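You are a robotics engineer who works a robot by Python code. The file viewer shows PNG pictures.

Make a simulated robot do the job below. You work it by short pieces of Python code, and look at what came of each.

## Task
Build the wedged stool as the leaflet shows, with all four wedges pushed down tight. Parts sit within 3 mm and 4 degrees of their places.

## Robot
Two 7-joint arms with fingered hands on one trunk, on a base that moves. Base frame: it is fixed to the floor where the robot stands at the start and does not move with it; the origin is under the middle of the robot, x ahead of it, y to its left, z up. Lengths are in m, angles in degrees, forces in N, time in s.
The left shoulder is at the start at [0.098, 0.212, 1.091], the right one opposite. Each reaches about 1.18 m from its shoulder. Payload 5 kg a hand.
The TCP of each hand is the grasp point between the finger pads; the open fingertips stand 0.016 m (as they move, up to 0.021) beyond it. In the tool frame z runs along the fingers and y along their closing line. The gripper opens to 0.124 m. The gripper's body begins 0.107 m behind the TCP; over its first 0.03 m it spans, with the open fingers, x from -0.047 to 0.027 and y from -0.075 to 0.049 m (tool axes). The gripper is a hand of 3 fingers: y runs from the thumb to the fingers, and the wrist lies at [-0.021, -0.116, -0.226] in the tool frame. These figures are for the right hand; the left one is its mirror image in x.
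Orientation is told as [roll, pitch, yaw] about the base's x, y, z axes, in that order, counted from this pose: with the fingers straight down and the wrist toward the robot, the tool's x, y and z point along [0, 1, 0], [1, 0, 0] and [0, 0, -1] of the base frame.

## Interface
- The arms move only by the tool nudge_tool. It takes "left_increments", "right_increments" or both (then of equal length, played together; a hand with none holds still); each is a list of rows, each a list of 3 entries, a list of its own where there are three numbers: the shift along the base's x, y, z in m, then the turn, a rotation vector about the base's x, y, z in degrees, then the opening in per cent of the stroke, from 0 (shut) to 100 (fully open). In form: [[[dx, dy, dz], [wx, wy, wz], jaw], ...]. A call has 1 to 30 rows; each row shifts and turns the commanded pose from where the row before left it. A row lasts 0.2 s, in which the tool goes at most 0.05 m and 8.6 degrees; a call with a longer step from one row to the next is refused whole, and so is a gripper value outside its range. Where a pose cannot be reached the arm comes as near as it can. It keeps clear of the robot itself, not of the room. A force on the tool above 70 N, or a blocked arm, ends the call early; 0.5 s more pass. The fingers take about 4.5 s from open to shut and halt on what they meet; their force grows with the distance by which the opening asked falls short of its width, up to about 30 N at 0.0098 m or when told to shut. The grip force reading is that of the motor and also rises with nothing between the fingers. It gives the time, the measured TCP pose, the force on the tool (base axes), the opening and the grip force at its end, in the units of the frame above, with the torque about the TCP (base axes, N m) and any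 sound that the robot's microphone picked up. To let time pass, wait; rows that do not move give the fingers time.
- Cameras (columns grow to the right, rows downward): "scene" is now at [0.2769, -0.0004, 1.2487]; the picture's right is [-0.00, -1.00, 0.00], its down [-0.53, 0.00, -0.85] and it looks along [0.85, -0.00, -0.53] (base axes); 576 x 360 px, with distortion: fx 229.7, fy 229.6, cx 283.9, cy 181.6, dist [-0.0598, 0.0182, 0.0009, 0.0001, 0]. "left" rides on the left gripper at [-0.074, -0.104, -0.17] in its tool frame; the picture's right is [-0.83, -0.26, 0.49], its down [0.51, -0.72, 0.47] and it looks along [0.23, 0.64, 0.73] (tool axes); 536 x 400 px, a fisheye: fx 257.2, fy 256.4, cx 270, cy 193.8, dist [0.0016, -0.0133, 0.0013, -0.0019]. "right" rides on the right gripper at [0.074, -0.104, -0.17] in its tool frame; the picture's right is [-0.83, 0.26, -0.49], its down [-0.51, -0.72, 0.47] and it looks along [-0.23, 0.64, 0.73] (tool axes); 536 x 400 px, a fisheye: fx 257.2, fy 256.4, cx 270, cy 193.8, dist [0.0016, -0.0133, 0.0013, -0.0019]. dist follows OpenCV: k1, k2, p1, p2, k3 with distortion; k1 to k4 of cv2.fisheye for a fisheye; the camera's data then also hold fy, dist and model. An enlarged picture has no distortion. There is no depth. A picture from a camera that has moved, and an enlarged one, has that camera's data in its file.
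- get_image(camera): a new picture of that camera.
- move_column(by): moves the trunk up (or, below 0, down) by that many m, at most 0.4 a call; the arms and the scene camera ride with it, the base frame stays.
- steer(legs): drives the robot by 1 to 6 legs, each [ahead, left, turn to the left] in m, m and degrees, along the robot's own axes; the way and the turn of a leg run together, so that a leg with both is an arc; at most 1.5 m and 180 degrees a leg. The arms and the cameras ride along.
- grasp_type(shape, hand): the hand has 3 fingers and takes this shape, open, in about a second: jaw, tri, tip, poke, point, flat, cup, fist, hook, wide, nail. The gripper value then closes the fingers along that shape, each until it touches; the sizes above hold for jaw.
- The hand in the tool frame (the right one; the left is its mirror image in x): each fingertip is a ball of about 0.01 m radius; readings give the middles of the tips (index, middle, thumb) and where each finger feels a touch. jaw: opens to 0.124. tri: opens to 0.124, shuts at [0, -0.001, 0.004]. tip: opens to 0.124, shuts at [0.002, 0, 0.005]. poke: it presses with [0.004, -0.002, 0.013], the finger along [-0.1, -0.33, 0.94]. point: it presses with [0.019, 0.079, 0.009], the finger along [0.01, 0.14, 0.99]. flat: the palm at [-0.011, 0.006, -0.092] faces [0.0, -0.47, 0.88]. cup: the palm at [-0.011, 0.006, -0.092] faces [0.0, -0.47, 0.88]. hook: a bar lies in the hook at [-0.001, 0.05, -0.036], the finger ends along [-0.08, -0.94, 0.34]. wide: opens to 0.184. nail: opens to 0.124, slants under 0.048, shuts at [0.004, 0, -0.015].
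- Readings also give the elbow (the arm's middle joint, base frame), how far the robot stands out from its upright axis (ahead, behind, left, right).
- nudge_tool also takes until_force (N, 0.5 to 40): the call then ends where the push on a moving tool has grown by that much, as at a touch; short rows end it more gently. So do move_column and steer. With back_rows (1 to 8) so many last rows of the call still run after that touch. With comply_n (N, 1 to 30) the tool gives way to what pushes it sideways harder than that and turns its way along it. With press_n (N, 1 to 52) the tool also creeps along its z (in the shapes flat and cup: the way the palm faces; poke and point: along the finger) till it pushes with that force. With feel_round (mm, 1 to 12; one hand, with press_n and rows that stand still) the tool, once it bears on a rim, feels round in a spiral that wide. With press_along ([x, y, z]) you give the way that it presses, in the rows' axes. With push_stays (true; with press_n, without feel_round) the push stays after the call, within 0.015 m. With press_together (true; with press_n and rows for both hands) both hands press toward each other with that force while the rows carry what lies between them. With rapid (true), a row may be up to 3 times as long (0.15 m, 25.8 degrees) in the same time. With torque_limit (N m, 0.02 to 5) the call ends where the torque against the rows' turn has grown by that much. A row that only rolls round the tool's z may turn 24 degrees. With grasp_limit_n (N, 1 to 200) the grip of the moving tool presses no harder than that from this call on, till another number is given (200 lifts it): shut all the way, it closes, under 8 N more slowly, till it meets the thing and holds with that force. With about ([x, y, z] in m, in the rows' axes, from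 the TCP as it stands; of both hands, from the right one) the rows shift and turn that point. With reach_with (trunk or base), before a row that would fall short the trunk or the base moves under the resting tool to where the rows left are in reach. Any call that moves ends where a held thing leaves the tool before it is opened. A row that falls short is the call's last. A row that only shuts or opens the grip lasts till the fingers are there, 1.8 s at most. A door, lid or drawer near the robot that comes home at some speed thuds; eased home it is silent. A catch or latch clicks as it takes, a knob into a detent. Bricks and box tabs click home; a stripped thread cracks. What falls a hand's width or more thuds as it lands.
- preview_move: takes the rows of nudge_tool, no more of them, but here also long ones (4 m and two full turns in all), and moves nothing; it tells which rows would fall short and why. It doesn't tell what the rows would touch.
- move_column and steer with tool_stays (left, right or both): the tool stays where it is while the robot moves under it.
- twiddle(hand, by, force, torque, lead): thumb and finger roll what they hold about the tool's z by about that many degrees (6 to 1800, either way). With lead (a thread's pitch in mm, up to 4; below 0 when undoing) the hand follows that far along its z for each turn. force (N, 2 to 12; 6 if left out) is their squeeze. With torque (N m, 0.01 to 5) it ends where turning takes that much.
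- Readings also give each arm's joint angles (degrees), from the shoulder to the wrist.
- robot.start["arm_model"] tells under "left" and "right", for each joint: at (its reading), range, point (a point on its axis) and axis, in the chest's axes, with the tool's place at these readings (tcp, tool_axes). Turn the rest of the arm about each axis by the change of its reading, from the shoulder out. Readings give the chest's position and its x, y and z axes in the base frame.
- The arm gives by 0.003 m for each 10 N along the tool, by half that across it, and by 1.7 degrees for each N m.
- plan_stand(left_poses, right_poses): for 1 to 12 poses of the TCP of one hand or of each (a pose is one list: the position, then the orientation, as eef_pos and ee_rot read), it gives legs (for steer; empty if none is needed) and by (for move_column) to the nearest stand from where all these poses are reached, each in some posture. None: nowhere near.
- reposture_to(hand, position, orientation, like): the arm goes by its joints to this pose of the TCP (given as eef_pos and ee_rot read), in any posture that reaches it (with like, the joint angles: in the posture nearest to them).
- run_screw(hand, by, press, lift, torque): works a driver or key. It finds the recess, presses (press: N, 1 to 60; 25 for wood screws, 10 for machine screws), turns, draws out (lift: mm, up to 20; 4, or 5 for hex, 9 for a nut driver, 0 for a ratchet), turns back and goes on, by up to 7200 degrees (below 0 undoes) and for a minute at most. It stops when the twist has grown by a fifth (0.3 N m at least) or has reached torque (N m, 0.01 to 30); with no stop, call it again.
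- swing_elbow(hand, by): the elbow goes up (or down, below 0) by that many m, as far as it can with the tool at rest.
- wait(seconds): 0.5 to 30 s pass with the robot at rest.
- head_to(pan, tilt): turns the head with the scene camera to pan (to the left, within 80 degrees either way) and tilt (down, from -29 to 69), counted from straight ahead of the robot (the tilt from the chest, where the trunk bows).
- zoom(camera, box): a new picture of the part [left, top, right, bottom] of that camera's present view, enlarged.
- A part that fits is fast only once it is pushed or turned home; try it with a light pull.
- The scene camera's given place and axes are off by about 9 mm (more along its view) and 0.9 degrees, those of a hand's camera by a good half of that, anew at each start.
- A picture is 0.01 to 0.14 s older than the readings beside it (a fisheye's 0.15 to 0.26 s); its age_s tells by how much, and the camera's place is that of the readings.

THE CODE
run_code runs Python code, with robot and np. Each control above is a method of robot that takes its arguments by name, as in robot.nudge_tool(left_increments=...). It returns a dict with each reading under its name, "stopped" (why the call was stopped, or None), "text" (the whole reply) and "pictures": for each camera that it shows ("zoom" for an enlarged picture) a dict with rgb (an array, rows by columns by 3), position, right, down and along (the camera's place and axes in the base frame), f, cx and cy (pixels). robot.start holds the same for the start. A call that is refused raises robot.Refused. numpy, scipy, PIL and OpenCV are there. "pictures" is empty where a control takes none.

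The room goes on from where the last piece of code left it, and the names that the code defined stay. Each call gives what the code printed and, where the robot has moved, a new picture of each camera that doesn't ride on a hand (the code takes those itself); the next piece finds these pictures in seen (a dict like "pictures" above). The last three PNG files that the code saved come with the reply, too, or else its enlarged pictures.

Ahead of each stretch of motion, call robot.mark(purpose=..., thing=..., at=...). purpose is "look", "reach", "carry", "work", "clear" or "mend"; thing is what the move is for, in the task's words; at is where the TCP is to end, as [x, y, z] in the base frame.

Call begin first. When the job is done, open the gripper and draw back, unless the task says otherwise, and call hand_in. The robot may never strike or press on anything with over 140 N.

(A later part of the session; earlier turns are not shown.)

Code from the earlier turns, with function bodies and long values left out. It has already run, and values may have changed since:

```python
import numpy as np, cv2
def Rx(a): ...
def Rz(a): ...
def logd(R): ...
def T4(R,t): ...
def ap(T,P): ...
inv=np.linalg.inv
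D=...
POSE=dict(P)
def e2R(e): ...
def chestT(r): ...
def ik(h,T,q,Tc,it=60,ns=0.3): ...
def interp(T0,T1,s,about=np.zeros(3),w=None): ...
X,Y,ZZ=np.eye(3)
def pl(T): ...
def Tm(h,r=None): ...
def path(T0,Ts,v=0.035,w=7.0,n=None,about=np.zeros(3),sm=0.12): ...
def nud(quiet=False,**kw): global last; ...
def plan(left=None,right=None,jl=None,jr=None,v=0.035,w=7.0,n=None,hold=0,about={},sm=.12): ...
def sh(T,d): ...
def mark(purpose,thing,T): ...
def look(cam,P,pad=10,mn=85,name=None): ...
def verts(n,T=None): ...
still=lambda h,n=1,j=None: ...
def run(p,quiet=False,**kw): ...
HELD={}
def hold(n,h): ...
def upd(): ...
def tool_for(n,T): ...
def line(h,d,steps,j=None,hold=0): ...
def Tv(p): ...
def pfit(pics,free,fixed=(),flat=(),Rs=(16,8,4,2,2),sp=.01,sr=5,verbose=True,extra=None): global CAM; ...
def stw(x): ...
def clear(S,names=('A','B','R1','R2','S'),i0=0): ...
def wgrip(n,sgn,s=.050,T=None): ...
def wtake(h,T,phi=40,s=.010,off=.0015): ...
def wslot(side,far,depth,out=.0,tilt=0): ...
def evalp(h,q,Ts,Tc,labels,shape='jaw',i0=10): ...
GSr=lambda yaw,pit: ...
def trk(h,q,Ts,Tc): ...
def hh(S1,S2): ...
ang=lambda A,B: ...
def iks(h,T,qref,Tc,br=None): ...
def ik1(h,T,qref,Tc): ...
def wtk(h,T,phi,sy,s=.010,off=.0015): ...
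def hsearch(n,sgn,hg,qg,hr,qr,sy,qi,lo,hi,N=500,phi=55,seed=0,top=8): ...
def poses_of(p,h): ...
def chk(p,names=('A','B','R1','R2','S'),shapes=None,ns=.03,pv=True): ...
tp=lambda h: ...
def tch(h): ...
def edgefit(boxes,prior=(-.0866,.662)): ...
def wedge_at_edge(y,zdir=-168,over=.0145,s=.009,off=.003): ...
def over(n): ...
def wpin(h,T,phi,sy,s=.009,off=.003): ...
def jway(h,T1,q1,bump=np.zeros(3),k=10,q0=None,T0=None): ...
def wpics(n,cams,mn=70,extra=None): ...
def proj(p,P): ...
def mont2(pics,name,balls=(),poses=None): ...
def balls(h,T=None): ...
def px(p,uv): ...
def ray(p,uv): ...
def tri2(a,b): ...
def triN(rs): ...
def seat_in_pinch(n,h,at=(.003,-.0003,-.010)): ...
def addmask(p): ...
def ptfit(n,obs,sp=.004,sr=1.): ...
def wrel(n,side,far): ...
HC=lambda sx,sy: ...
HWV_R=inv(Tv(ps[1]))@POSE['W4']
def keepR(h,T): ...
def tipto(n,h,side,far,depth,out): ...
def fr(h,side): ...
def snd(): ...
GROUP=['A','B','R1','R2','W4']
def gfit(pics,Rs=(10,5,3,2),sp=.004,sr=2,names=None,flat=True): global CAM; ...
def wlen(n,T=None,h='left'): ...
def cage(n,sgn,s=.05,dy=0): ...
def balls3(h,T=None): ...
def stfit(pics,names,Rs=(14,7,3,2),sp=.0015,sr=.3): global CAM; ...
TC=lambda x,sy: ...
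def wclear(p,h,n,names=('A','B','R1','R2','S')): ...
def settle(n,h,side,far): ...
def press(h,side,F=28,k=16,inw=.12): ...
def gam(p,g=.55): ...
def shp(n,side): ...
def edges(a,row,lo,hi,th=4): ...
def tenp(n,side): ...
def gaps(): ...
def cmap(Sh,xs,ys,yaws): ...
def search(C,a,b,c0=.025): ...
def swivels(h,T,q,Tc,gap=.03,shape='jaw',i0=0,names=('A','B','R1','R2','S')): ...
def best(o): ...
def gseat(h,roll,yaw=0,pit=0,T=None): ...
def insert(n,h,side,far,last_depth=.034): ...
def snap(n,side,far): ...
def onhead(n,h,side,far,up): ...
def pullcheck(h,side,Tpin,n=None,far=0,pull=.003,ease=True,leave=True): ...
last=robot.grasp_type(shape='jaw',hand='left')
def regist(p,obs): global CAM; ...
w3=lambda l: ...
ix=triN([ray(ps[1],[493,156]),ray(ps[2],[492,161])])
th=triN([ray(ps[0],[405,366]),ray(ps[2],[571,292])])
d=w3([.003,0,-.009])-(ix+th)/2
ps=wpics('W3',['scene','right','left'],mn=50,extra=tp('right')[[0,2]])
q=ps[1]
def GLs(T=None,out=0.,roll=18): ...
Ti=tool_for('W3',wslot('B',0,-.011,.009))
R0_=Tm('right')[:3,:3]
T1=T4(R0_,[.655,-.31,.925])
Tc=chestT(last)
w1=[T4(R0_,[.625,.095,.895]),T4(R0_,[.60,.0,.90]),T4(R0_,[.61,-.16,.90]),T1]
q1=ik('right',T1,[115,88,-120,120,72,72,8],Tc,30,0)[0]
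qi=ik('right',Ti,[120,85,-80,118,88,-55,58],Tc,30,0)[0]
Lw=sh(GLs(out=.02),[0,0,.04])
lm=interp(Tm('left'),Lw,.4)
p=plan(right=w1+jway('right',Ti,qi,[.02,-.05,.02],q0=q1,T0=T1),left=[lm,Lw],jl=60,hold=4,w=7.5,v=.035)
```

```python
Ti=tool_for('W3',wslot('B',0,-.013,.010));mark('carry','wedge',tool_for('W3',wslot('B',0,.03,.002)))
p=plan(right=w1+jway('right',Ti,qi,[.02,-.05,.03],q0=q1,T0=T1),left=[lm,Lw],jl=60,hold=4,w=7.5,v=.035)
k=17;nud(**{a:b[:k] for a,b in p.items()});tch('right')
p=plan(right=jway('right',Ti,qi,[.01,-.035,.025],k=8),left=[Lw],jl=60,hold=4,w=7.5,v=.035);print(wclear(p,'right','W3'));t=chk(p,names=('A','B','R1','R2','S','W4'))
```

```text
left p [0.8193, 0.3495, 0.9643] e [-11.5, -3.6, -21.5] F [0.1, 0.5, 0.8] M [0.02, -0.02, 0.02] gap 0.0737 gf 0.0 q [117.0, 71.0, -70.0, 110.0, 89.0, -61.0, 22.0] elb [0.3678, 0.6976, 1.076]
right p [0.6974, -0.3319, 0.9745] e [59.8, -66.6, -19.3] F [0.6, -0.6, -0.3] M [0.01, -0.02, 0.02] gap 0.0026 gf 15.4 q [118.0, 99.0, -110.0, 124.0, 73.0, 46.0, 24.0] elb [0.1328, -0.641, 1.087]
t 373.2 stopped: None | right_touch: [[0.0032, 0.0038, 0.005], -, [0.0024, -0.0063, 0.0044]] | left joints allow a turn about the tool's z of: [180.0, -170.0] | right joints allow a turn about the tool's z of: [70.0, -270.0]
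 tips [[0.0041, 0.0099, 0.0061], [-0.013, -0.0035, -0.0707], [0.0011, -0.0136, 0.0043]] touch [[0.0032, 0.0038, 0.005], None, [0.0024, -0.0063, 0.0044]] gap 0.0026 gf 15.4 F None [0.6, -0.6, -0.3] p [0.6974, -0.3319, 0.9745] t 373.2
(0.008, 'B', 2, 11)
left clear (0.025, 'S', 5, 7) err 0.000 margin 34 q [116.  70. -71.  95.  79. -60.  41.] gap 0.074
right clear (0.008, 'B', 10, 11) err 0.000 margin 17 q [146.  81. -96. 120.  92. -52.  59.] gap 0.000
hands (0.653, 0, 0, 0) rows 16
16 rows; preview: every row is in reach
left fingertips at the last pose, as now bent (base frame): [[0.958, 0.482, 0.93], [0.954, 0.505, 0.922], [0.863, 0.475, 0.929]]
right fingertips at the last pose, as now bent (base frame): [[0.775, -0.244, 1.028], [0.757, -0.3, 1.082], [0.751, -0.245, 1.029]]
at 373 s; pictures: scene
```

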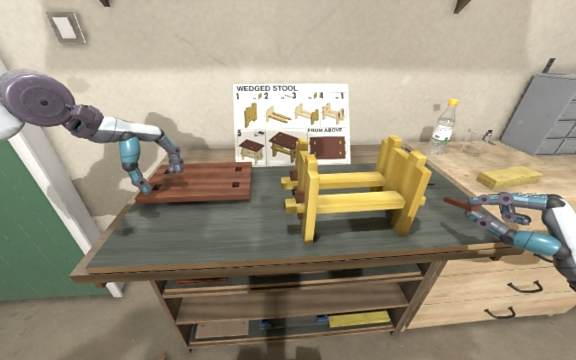

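```python
run(p);tch('right');upd()
ps=wpics('W3',['scene','right'],mn=60,extra=ap(wslot('B',0,.03),[[.03,0,-.07]]));addmask(ps[1])
ex=[addmask(look('right',verts('B',POSE['B']))),look('scene',verts('B',POSE['B']))]
pfit(ps+ex,[],fixed=['B','R1','R2'],Rs=(12,6,3,2));POSE['W3']=Tv(ps[1])@HELD['W3'][1];mont2(ps+ex,'m.png')
```

```text
left p [0.9099, 0.484, 0.9321] e [-17.9, 0.1, 9.4] F [0.0, 0.4, 0.2] M [-0.01, -0.01, -0.01] gap 0.0737 gf 0.1 q [116.0, 70.0, -71.0, 95.0, 79.0, -60.0, 42.0] elb [0.3672, 0.6974, 1.0693]
right p [0.7645, -0.25, 1.0312] e [34.6, 1.2, -5.8] F [0.5, -0.3, -0.7] M [0.01, -0.01, -0.02] gap 0.0026 gf 15.1 q [135.0, 81.0, -85.0, 120.0, 91.0, -54.0, 59.0] elb [0.2816, -0.6307, 1.1144]
t 376.6 stopped: None | left_mean force: [-0.38, -0.15, 0.3] | right_mean force: [0.25, 0.22, 0.06] | right_touch: [[0.0028, 0.0045, 0.0054], -, [0.0026, -0.0059, 0.0042]] | left joints allow a turn about the tool's z of: [130.0, -170.0] | right joints allow a turn about the tool's z of: [130.0, -210.0]
 tips [[0.0041, 0.0099, 0.0061], [-0.013, -0.0035, -0.0707], [0.0011, -0.0136, 0.0043]] touch [[0.0028, 0.0045, 0.0054], None, [0.0026, -0.0059, 0.0042]] gap 0.0026 gf 15.1 F [0.25, 0.22, 0.06] [0.5, -0.3, -0.7] p [0.7645, -0.25, 1.0312] t 376.6
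fit: s/B 129/142 0.62 s/R1 19/19 0.43 s/R2 46/48 0.43 r/B 61/82 0.66 r/R1 2/40 1.15 r/R2 20/38 0.89 r/B 233/270 0.31 r/R1 60/115 0.12 r/R2 66/86 0.64 s/B 249/274 0.36 s/R1 80/80 0.43 s/R2 104/106 0.16
  st right [-0.9 -0.6  0.2] [ 0.23  0.17 -0.  ]
  st scene [-0.2 -0.2  0.4] [ 0.01 -0.04 -0.04]
at 377 s; pictures: scene, m.png
```

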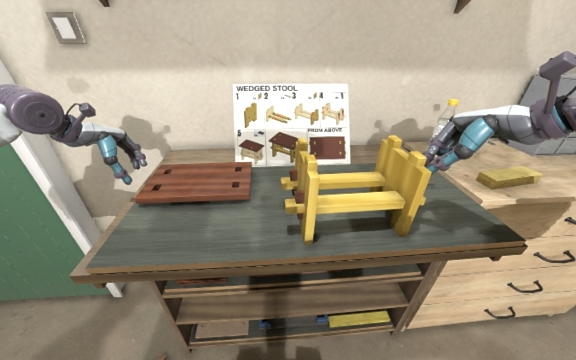

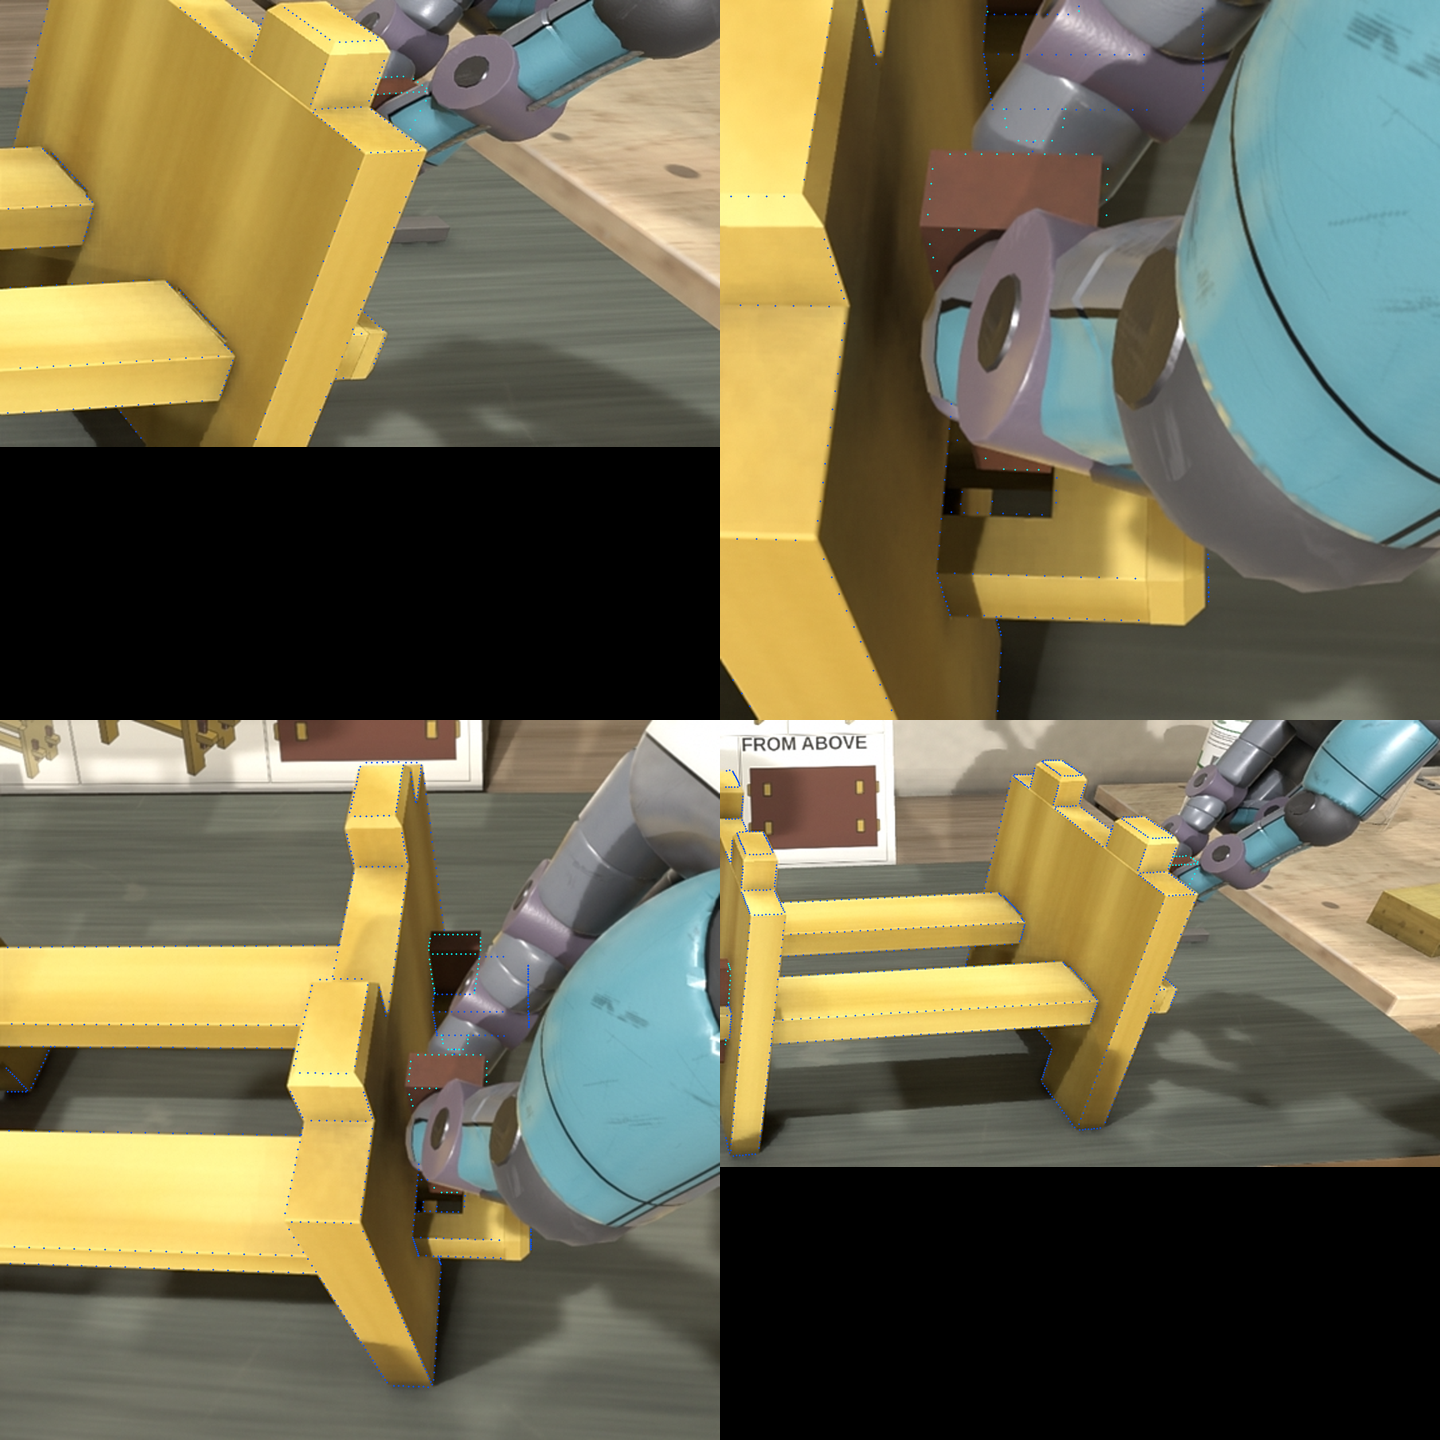

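```python
q=ps[1];ptfit('W3',[(q,HC(-1,1),[210,151]),(q,HC(1,1),[382,156]),(q,HC(-1,-1),[199,227]),(q,TC(-.0101,-1),[257,468]),(q,TC(0,-1),[331,472]),(ps[0],HC(1,1),[413,77])],sp=.0015,sr=1.5)
R=wrel('W3','B',0);hold('W3','right');print(ap(inv(POSE['W3']),[b[0] for b in balls('right',Tv(q))]).round(4))
if np.linalg.norm(logd(R[:3,:3]))<4:
    W=[tool_for('W3',wslot('B',0,dp,o,tl)) for dp,o,tl in((-.005,.003,0),(.004,.0028,0),(.031,.0006,1.5))]
    mark('carry','wedge',W[-1]);run(plan(right=W,v=.005,w=2,hold=3,sm=.06),until_force=2.5);tch('right');upd()
ps=wpics('W3',['scene','right'],mn=60,extra=ap(wslot('B',0,.03),[[.03,0,-.07]]));mont2(ps,'m.png')
```

```text
ptfit [-0.7  0.6  1. ] [ 0.85  0.15 -1.53] [-0.5  0.   1.3  0.4 -0.2  0.3  1.   0.2 -0.9 -0.1 -1.7 -1.5]
W3 tip (out,across,up) mm [ 6.3  0.1 11.4] head [ 6.9 -0.2 81.9] rot [ 0.2  0.5 -1.6]
[[ 0.0001  0.013  -0.012 ]
 [-0.0009 -0.0107 -0.0117]]
right p [0.7649, -0.2445, 0.9891] e [35.6, 1.2, -4.2] F [0.1, 0.1, -0.6] M [0.02, 0.03, 0.02] gap 0.0026 gf 15.0 q [131.0, 82.0, -86.0, 120.0, 90.0, -49.0, 57.0] elb [0.2765, -0.6344, 1.1036]
t 379.6 stopped: None | left_mean force: [0.24, -0.06, -0.01] | right_mean force: [-0.6, 0.04, -0.37] | right_touch: [[0.0032, 0.0045, 0.005], -, [0.0025, -0.0059, 0.0036]] | right joints allow a turn about the tool's z of: [130.0, -210.0]
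 tips [[0.0041, 0.0099, 0.0061], [-0.013, -0.0035, -0.0707], [0.0011, -0.0136, 0.0043]] touch [[0.0032, 0.0045, 0.005], None, [0.0025, -0.0059, 0.0036]] gap 0.0026 gf 15.0 F [-0.6, 0.04, -0.37] [0.1, 0.1, -0.6] p [0.7649, -0.2445, 0.9891] t 379.6
at 380 s; pictures: scene, m.png
```

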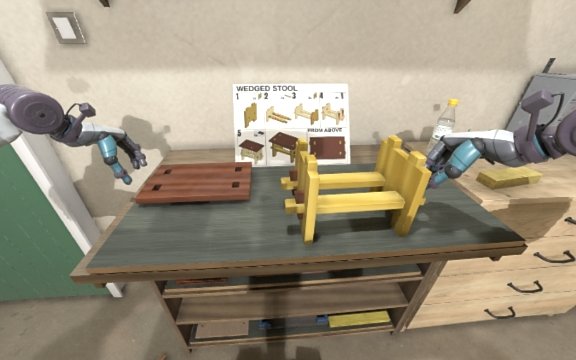

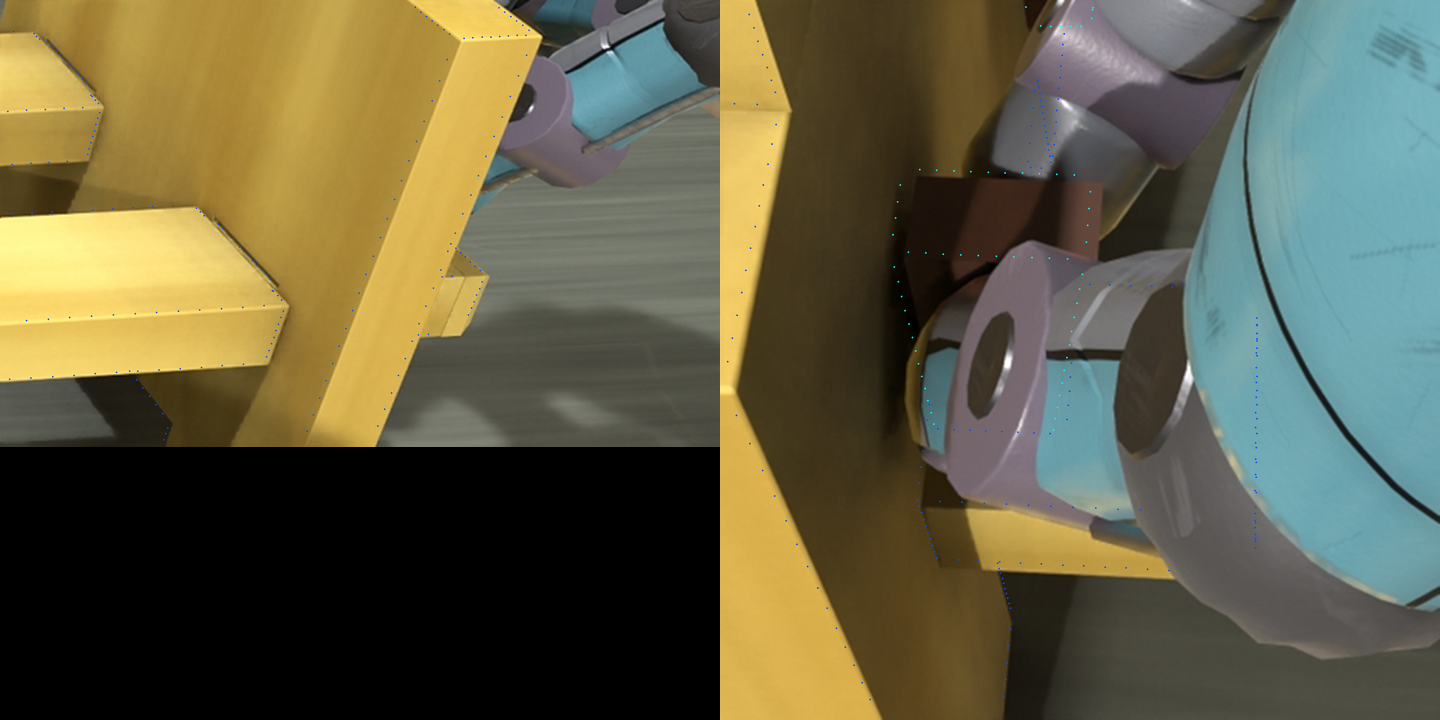

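```python
import inspect
Tpin3=Tm('right')[:3,3].copy()
settle('W3','right','B',0)
print(fr('right','B'),Tm('right')[:3,3]);snd()
last=robot.wait(seconds=.5)
pics=wpics('W3',['scene','right']);mont2(pics,'m.png',None) if False else None
```

```text
tips [[0.0041, 0.005, 0.0047], [-0.0117, -0.0053, -0.0599], [0.0008, -0.0101, 0.0039]] touch None gap 0.0001 gf 2.3 F [0.42, -0.23, -0.1] [-0.9, 0.2, 0.8] p [0.7678, -0.2454, 0.9985] t 382.7
(array([ 0.3,  0.4, -0.1]), array([ 28.4, -40.1, 128.1])) [ 0.7678 -0.2454  0.9985]
at 383 s; pictures: scene, 1175_zoom.png, 1177_zoom.png
```

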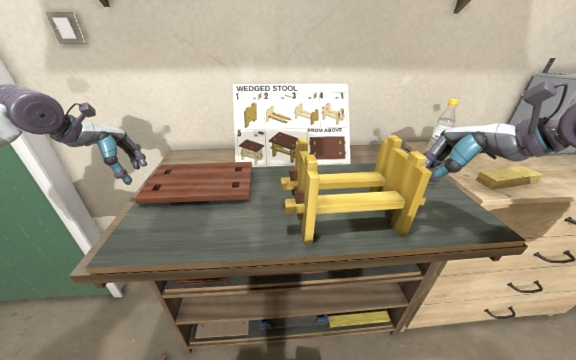

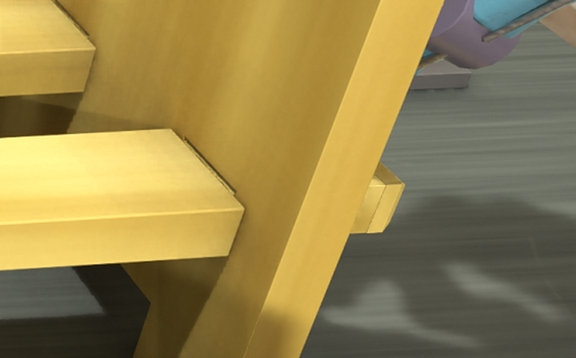

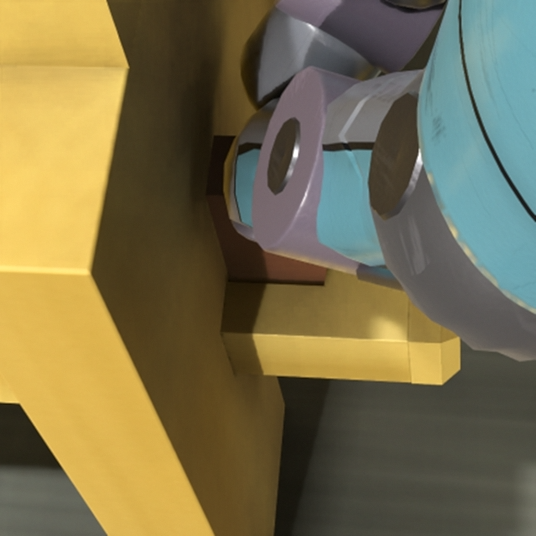

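```python
o=POSE['B'][:3,0];d=-ZZ-o*.12
print(wslot('B',0,.044)[:3,3], ap(inv(POSE['B']),wslot('B',0,.044)[:3,3])*1000,[(ap(inv(POSE['B']),c)*1000).round(1) for c,r in balls3('right',Tm('right'))])
mark('work','wedge',sh(Tm('right'),[0,0,-.02]))
nud(quiet=True,right_increments=line('right',d,[.003,.004,.004,.003],hold=2));print(fr('right','B'));tch('right');snd()
```

```text
[ 0.7619 -0.2365  0.9842] [ 18.849  -44.9342 113.8217] [array([ 24.4, -31.8, 126.4]), array([ 74.3, -52.8, 174. ]), array([ 24.7, -48.7, 125.9])]
(array([ 3.5, -3.9, 12.9]), array([ 28.4, -39.8, 122.1]))
 tips [[0.0075, 0.0054, 0.0055], [-0.0126, -0.0025, -0.0704], [0.0024, -0.0093, 0.0008]] touch [None, None, [0.0011, -0.0047, 0.006]] gap 0.0032 gf 15.6 F [-3.47, -3.86, 12.95] [-3.3, -3.6, 10.5] p [0.7681, -0.2454, 0.9925] t 384.8
at 385 s; pictures: scene
```

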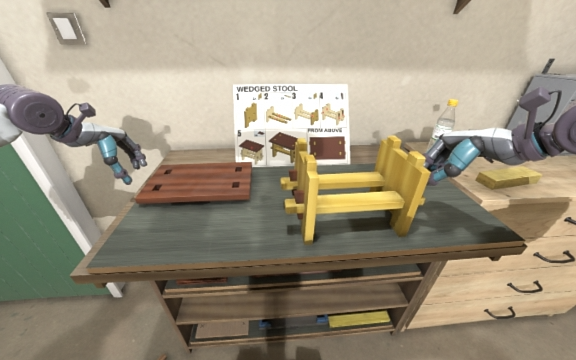

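```python
fw=POSE['B'][:3,1]*np.sign(POSE['B'][0,1]);print(fw,POSE['B'][:3,1],D)
d=-ZZ-o*.14+fw*.12
nud(quiet=True,right_increments=line('right',d,[.003,.004,.004],hold=2));print(fr('right','B'));tch('right');snd()
```

```text
[0.9938 0.1113 0.0007] [0.9938 0.1113 0.0007] {'W': 0.1705649267429306, 'H': 0.1701812969074961, 'T': 0.017545439274942117, 'hy': 0.04508776017012645, 'hz': 0.0790632952035945, 'hw': 0.028930600377912234, 'hh': 0.019133817813755317, 'nw': 0.0401638345816542, 'nh': 0.029975193208943405, 'ty': 0.045097907889104914, 'tw': 0.03031111993401448, 'th': 0.020199126572434348, 'tc': 0.00156073935246542, 'tcl': 0.004, 'L': 0.15749264470192514, 'Ls': 0.10087373476238891, 'Wr': 0.04196044658007758, 'Tr': 0.017514276621234476, 'Wt': 0.028260039329438595, 's0': 0.1163841872041453, 's1': 0.1353808649884776, 'ws': 0.010856487651423856, 'rc': 0.0017840909999007968, 'rcl': 0.007787945905621785, 'SL': 0.1502529992206843, 'SW': 0.09511684951337997, 'ST': 0.01704969315867779, 'sx': 0.11022528931831717, 'sy': 0.04501610747913412, 'shx': 0.01961331390948836, 'shy': 0.0307307237555705, 'wl': 0.0705403856355646, 'w1': 0.020152643432284064, 'w0': 0.01009251377369784, 'wt': 0.009881741863205477, 'wc': 0.001409652986745385, 'wcl': 0.004, 'zt': 0.8701751451853814, 'wo': -0.005, 'wo1': -0.005, 'wo2': -0.005, 'wo3': -0.005, 'wo4': -0.005}
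(array([ 6.4, -5.7, 26.9]), array([ 28.2, -41.1, 118.3]))
 tips [[0.01, 0.0054, 0.0044], [-0.0126, -0.0025, -0.0704], [0.0043, -0.0083, -0.0006]] touch [None, None, [0.0009, -0.0051, 0.0067]] gap 0.0039 gf 14.6 F [-4.94, -6.85, 26.96] [-6.7, -8.0, 28.9] p [0.7668, -0.2454, 0.9887] t 388.4
at 388 s; pictures: scene
```

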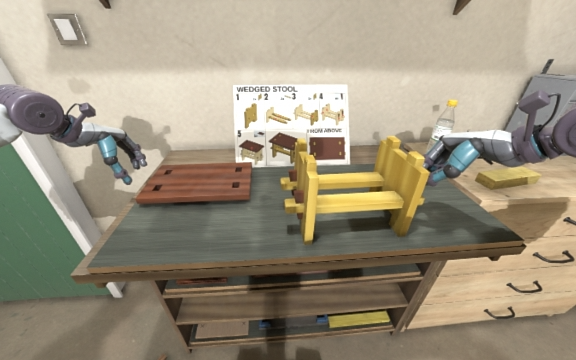

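```python
c=ap(Tm('right'),[0.0009,-0.0051,0.0067]);print((ap(inv(POSE['B']),c)*1000).round(1),[(ap(inv(POSE['B']),c)*1000).round(1) for c,r in balls3('right',Tm('right'))])
pics=wpics('W3',['right'])+wpics('W4',['right']);mont2(pics,'m.png',balls3('right',Tm('right')))
```

```text
[ 22.7 -45.3 113.6] [array([ 18.8, -33.7, 120.5]), array([ 78.9, -51.8, 167.6]), array([ 23.6, -48.6, 121.5])]
at 388 s; pictures: m.png
```

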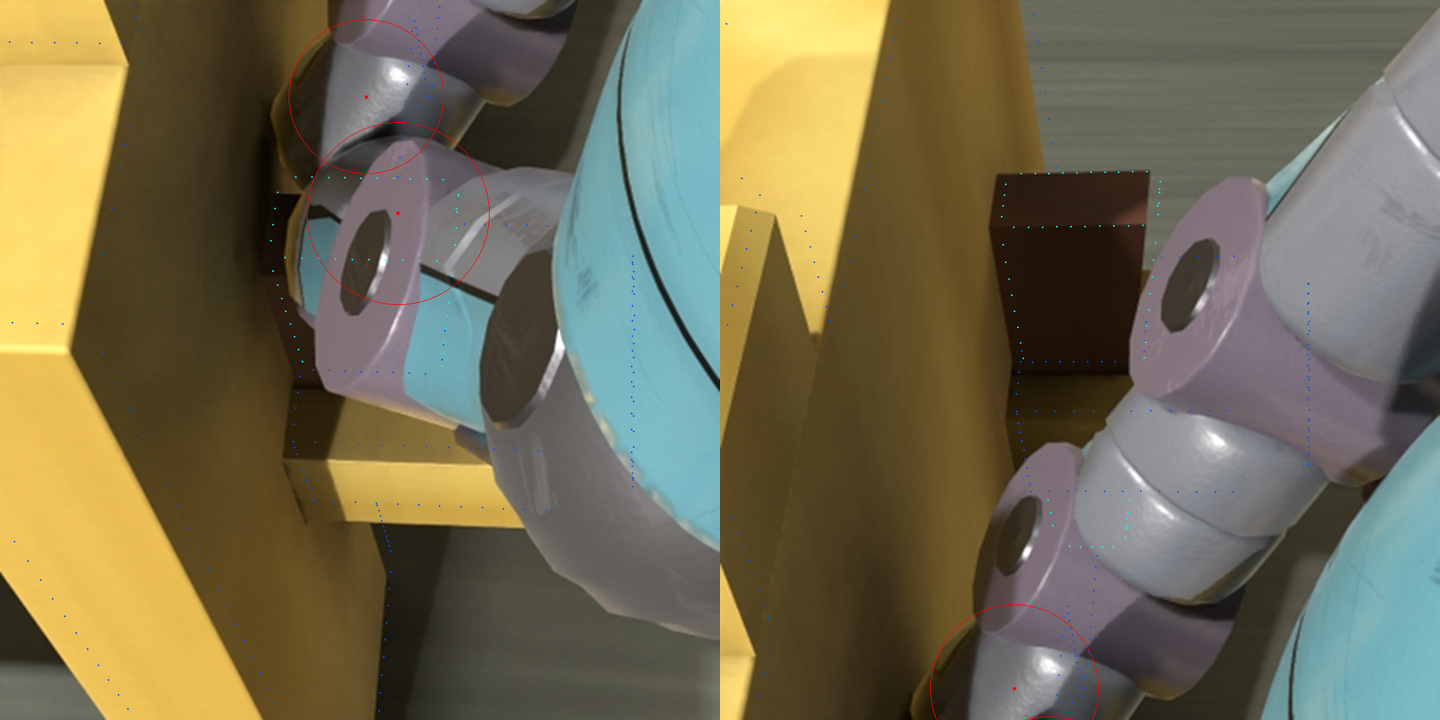

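```python
d=-ZZ-o*.10+fw*.12
nud(quiet=True,right_increments=line('right',d,[.003,.004,.003],hold=2));print(fr('right','B'));tch('right');snd()
def cpt(h,side): return [None if t is None else (ap(inv(POSE[side]),ap(Tm(h),t))*1000).round(1) for t in (last.get(h+'_touch') or [])]
print(cpt('right','B'))
```

```text
(array([ 9.1, -7.3, 48.8]), array([ 28.8, -40.4, 120.5]))
 tips [[0.0039, 0.0073, 0.0063], [-0.0124, -0.0035, -0.0686], [0.0036, -0.0071, 0.0026]] touch [None, None, [-0.0003, -0.0052, 0.0085]] gap 0.0 gf 10.8 F [-6.27, -9.58, 48.86] [-5.8, -9.7, 48.4] p [0.7675, -0.2459, 0.9909] t 389.9
[None, None, array([ 23.1, -44.7, 113.6])]
at 390 s; pictures: scene
```

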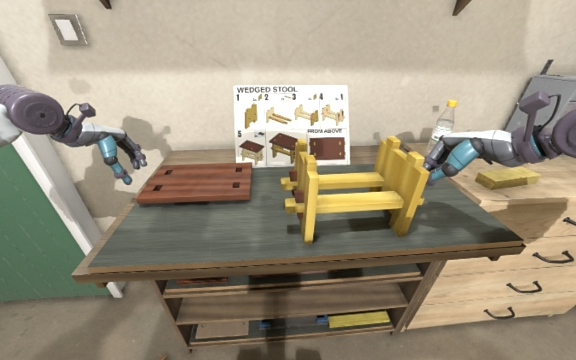

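```python
pullcheck('right','B',np.array([.765,-.2452,.979]),leave=False);snd()
last=robot.wait(seconds=.5) if False else last
POSE['W3']=wslot('B',0,.0445)
if 'W3' not in GROUP: GROUP.append('W3') if isinstance(GROUP,list) else None
print(GROUP)
pics=wpics('W3',['right'])+wpics('W4',['right'])+wpics('W1',['scene'])+wpics('W2',['scene']);mont2(pics,'m.png',balls3('right',Tm('right')))
```

```text
(array([-0.9, -0.2, -0.2]), array([ 26.8, -38.1, 129.8]))
(array([-0.3, -1.4,  0.1]), array([ 29.2, -43. , 107.2]))
 tips [[0.0028, 0.012, 0.005], [-0.0115, -0.0051, -0.0676], [-0.0001, -0.0132, 0.0039]] touch [[0.0015, 0.0054, 0.004], None, [0.0014, -0.0051, 0.0048]] gap 0.0031 gf 10.4 F [-1.44, 0.15, 0.1] [-1.5, 0.8, 0.1] p [0.765, -0.2466, 0.9776] t 394.2
pull (array([ 0. , -0. , -1.7]), array([ 28.5, -41.9, 109.4]))
 tips [[0.0032, 0.0118, 0.005], [-0.0118, -0.0025, -0.071], [-0.0001, -0.0132, 0.0039]] touch [[0.0029, 0.0053, 0.0052], None, [0.0011, -0.0048, 0.0036]] gap 0.0031 gf 10.2 F [-0.04, -0.03, -1.71] [-0.9, -0.1, -2.6] p [0.766, -0.2458, 0.9798] t 395.4
['A', 'B', 'R1', 'R2', 'W4', 'W2', 'W1', 'W3']
at 397 s; pictures: scene, m.png
```

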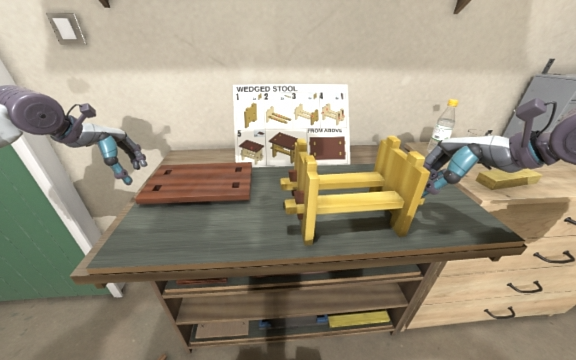

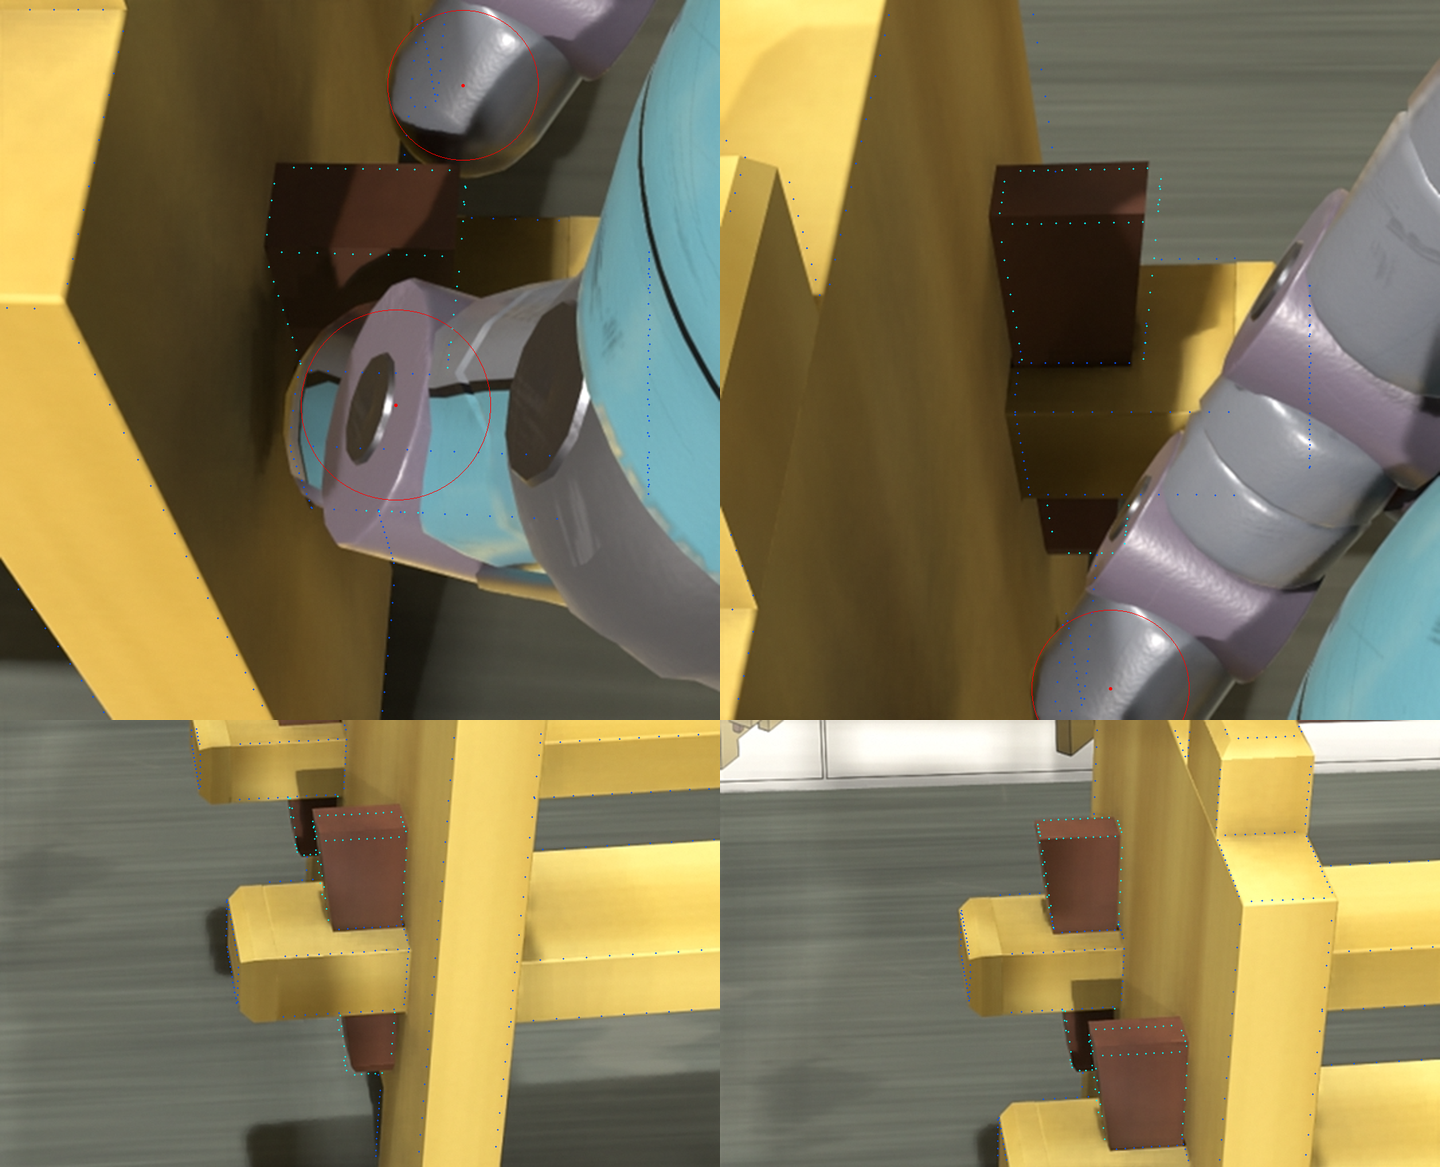

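```python
for n,s,f in [('W1','A',0),('W2','A',1),('W3','B',0),('W4','B',1)]: wrel(n,s,f)
```

```text
W1 tip (out,across,up) mm [ -0.   0. -46.] head [-0.   0.  24.5] rot [0. 0. 0.]
W2 tip (out,across,up) mm [ -0.2  -0.1 -44.5] head [-0.1 -1.3 26. ] rot [ 1.   0.1 -0. ]
W3 tip (out,across,up) mm [  0.   -0.  -44.5] head [ 0. -0. 26.] rot [ 0. -0.  0.]
W4 tip (out,across,up) mm [  0.  -0. -45.] head [ 0.  -0.  25.5] rot [ 0. -0.  0.]
at 397 s; pictures: none, as the robot has not moved
```

```python
def fpics():
    return [look('scene',verts('A',POSE['A']),pad=6,mn=70),look('scene',verts('B',POSE['B']),pad=6,mn=70),look('scene',np.r_[verts('R1',POSE['R1']),verts('R2',POSE['R2'])],pad=4,mn=70)]
fp=fpics();wp=wpics('W1',['scene'],mn=60)+wpics('W2',['scene'],mn=60)
rp=[addmask(p) for p in wpics('W3',['right'])+wpics('W4',['right'])+[look('right',verts('B',POSE['B']),pad=10)]]
gfit(fp+wp+rp)
pfit(wp,['W1','W2'],['A','R1','R2'],Rs=(8,4,2,2),sp=.003,sr=3)
pfit(rp[:2],['W3','W4'],['B','R1','R2'],Rs=(12,6,3,2),sp=.003,sr=3)
for n,s,f in [('W1','A',0),('W2','A',1),('W3','B',0),('W4','B',1)]: wrel(n,s,f)
mont2(wp+rp,'m.png')
```

```text
fit: s/A 239/256 0.32 s/B 103/122 0.25 s/R1 126/138 0.27 s/R2 124/138 0.25 s/A 60/65 0.22 s/B 245/273 0.34 s/R1 80/80 0.32 s/R2 96/103 0.29 s/A 191/201 0.39 s/B 192/215 0.47 s/R1 121/138 0.30 s/R2 140/158 0.26 s/A 59/62 0.60 s/R1 46/53 0.26 s/R2 67/76 0.24 s/A 84/87 0.76 s/R1 56/71 0.23 s/R2 21/25 0.24 r/B 34/80 0.25 r/B 39/63 0.37 r/R1 11/57 1.24 r/A 30/49 0.26 r/B 232/287 0.32 r/R1 65/118 0.19 r/R2 45/63 0.14
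frame moved [0.8 0.4 0. ] [-0.    0.    0.52]
fit: s/W1 40/53 0.32 s/A 61/62 0.57 s/R1 46/53 0.26 s/R2 67/71 0.35 s/W1 29/39 0.21 s/W2 37/49 0.17 s/A 79/87 0.58 s/R1 56/71 0.30 s/R2 19/19 0.16
W1 moved mm [-1.   0.1  3.1] deg [-0.73  1.33 -0.99] sd [1.2 0.1 0.9] [0.13 0.31 0.58]
W2 moved mm [-0.4 -0.1  0.9] deg [-0.61  0.34 -0.39] sd [1.8 0.1 1.1] [0.13 0.44 0.85]
  st scene [ 0.  -0.2  0. ] [ 0.02 -0.02  0.01]
fit: r/W3 7/23 0.04 r/B 35/80 0.36 r/R2 2/13 1.02 r/W4 21/30 0.13 r/B 39/63 0.50 r/R1 8/58 0.63
W3 moved mm [ 0.3 -0.4  0.3] deg [-0.34 -0.15  0.2 ] sd [1.8 1.4 2.1] [2.18 1.45 1.44]
W4 moved mm [-0.5  0.6  1.4] deg [0.7  1.34 0.5 ] sd [0.9 0.3 1. ] [0.16 0.27 0.61]
  st right [ 0.6 -1.2 -0.4] [0.1  0.05 0.05]
W1 tip (out,across,up) mm [ -0.1   2.  -42.8] head [ 0.6  0.3 27.7] rot [ 1.4  0.6 -1. ]
W2 tip (out,across,up) mm [ -0.6   0.6 -43.6] head [ 0.2 -1.1 27. ] rot [ 1.4  0.7 -0.4]
W3 tip (out,across,up) mm [  0.7   0.3 -44.3] head [ 0.2  0.1 26.3] rot [ 0.1 -0.4  0.2]
W4 tip (out,across,up) mm [ -1.2  -1.3 -43.4] head [-0.1  0.2 27.1] rot [-1.2  0.9  0.5]
at 397 s; pictures: m.png
```

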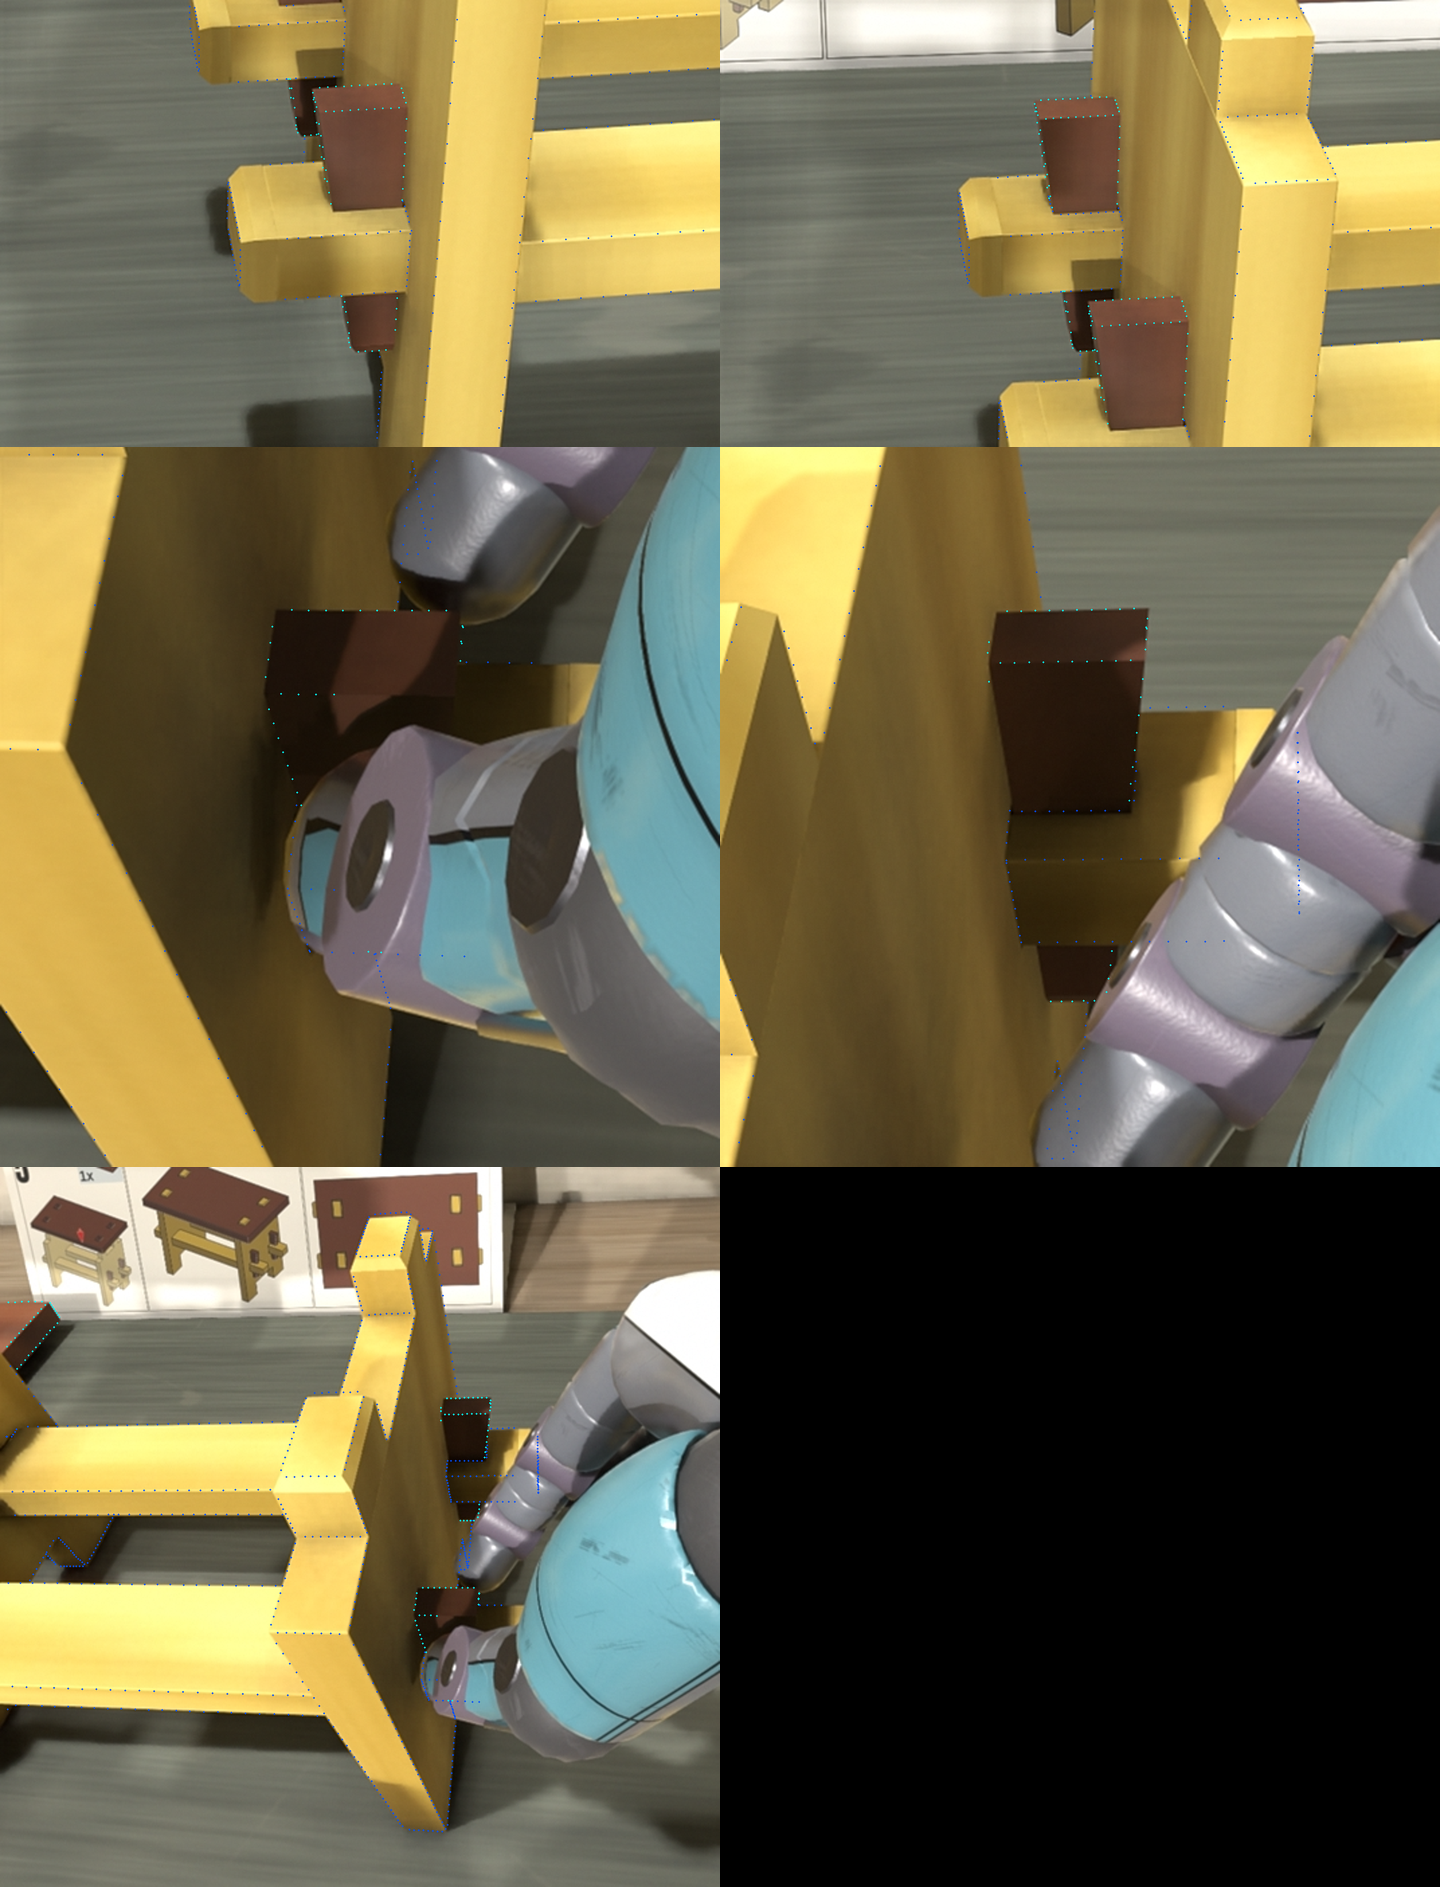

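```python
for n,s,f in [('W1','A',0),('W2','A',1),('W3','B',0),('W4','B',1)]: POSE[n]=wslot(s,f,.044)
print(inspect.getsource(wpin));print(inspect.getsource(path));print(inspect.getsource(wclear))
T0=Tm('right');print(pl(T0), fr('right','B'),[(ap(inv(POSE['B']),c)*1000).round(1) for c,r in balls3('right',T0)])
d=POSE['W4'][:3,3]-POSE['W3'][:3,3];T1=sh(T0,d+[0,0,0]);
p=plan(right=[sh(T0,[0,0,.022]),sh(T0,d*.5+[0,0,.032]),sh(T1,[0,0,.024])],jr=16,v=.025,hold=3);chk(p,('A','B','R1','R2','S'));print(wclear(p,'right','W3'),wclear(p,'right','W4'))
```

```text
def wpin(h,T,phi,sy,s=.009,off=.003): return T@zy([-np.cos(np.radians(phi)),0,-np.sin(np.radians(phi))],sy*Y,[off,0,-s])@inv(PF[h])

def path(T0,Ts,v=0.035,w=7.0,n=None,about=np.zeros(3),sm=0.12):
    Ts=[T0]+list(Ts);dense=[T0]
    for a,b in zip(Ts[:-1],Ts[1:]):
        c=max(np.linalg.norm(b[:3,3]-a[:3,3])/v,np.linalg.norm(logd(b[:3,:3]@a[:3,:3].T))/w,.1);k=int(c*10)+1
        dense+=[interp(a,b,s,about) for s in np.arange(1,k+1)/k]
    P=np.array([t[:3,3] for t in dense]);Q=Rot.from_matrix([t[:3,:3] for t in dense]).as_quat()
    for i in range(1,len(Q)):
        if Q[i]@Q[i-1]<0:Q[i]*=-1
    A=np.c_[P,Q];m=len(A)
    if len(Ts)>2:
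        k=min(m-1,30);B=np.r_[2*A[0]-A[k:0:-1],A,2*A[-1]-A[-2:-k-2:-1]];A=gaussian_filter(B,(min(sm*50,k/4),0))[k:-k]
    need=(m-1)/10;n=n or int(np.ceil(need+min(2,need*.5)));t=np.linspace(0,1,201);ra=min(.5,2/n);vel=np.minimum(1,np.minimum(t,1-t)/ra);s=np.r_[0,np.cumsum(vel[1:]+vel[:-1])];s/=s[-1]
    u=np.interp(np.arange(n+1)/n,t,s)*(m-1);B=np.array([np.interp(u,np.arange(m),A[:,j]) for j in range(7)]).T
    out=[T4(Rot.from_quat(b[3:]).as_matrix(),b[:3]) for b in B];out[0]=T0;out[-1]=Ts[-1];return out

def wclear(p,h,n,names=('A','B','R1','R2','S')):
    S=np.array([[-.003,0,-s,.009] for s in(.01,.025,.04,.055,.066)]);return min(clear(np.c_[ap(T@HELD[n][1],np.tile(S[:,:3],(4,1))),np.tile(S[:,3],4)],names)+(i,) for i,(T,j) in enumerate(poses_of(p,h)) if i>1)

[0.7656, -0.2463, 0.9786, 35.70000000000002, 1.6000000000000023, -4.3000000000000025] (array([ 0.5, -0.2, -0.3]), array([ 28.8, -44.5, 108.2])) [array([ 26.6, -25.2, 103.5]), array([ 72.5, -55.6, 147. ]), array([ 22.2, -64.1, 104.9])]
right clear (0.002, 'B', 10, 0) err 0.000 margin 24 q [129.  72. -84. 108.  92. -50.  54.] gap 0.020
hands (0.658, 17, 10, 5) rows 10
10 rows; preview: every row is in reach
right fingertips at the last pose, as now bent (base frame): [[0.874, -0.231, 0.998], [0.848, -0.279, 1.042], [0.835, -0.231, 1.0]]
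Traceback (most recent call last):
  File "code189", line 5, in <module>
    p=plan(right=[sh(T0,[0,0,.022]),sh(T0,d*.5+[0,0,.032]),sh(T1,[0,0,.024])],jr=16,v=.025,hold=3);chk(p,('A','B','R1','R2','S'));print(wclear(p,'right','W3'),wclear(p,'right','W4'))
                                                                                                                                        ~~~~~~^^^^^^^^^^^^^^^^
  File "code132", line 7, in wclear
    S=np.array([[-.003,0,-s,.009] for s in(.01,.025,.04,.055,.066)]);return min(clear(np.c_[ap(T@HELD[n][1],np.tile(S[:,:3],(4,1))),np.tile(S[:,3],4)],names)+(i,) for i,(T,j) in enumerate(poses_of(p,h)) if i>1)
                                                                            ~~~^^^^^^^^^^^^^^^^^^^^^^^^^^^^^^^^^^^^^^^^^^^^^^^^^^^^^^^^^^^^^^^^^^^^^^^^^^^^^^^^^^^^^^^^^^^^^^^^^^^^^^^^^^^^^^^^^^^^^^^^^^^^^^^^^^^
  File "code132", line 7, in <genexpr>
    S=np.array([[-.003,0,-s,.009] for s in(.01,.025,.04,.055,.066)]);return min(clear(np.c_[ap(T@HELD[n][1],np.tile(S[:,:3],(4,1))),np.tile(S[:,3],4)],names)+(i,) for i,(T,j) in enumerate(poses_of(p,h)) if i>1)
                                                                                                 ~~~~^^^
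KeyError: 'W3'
at 397 s; pictures: scene
```

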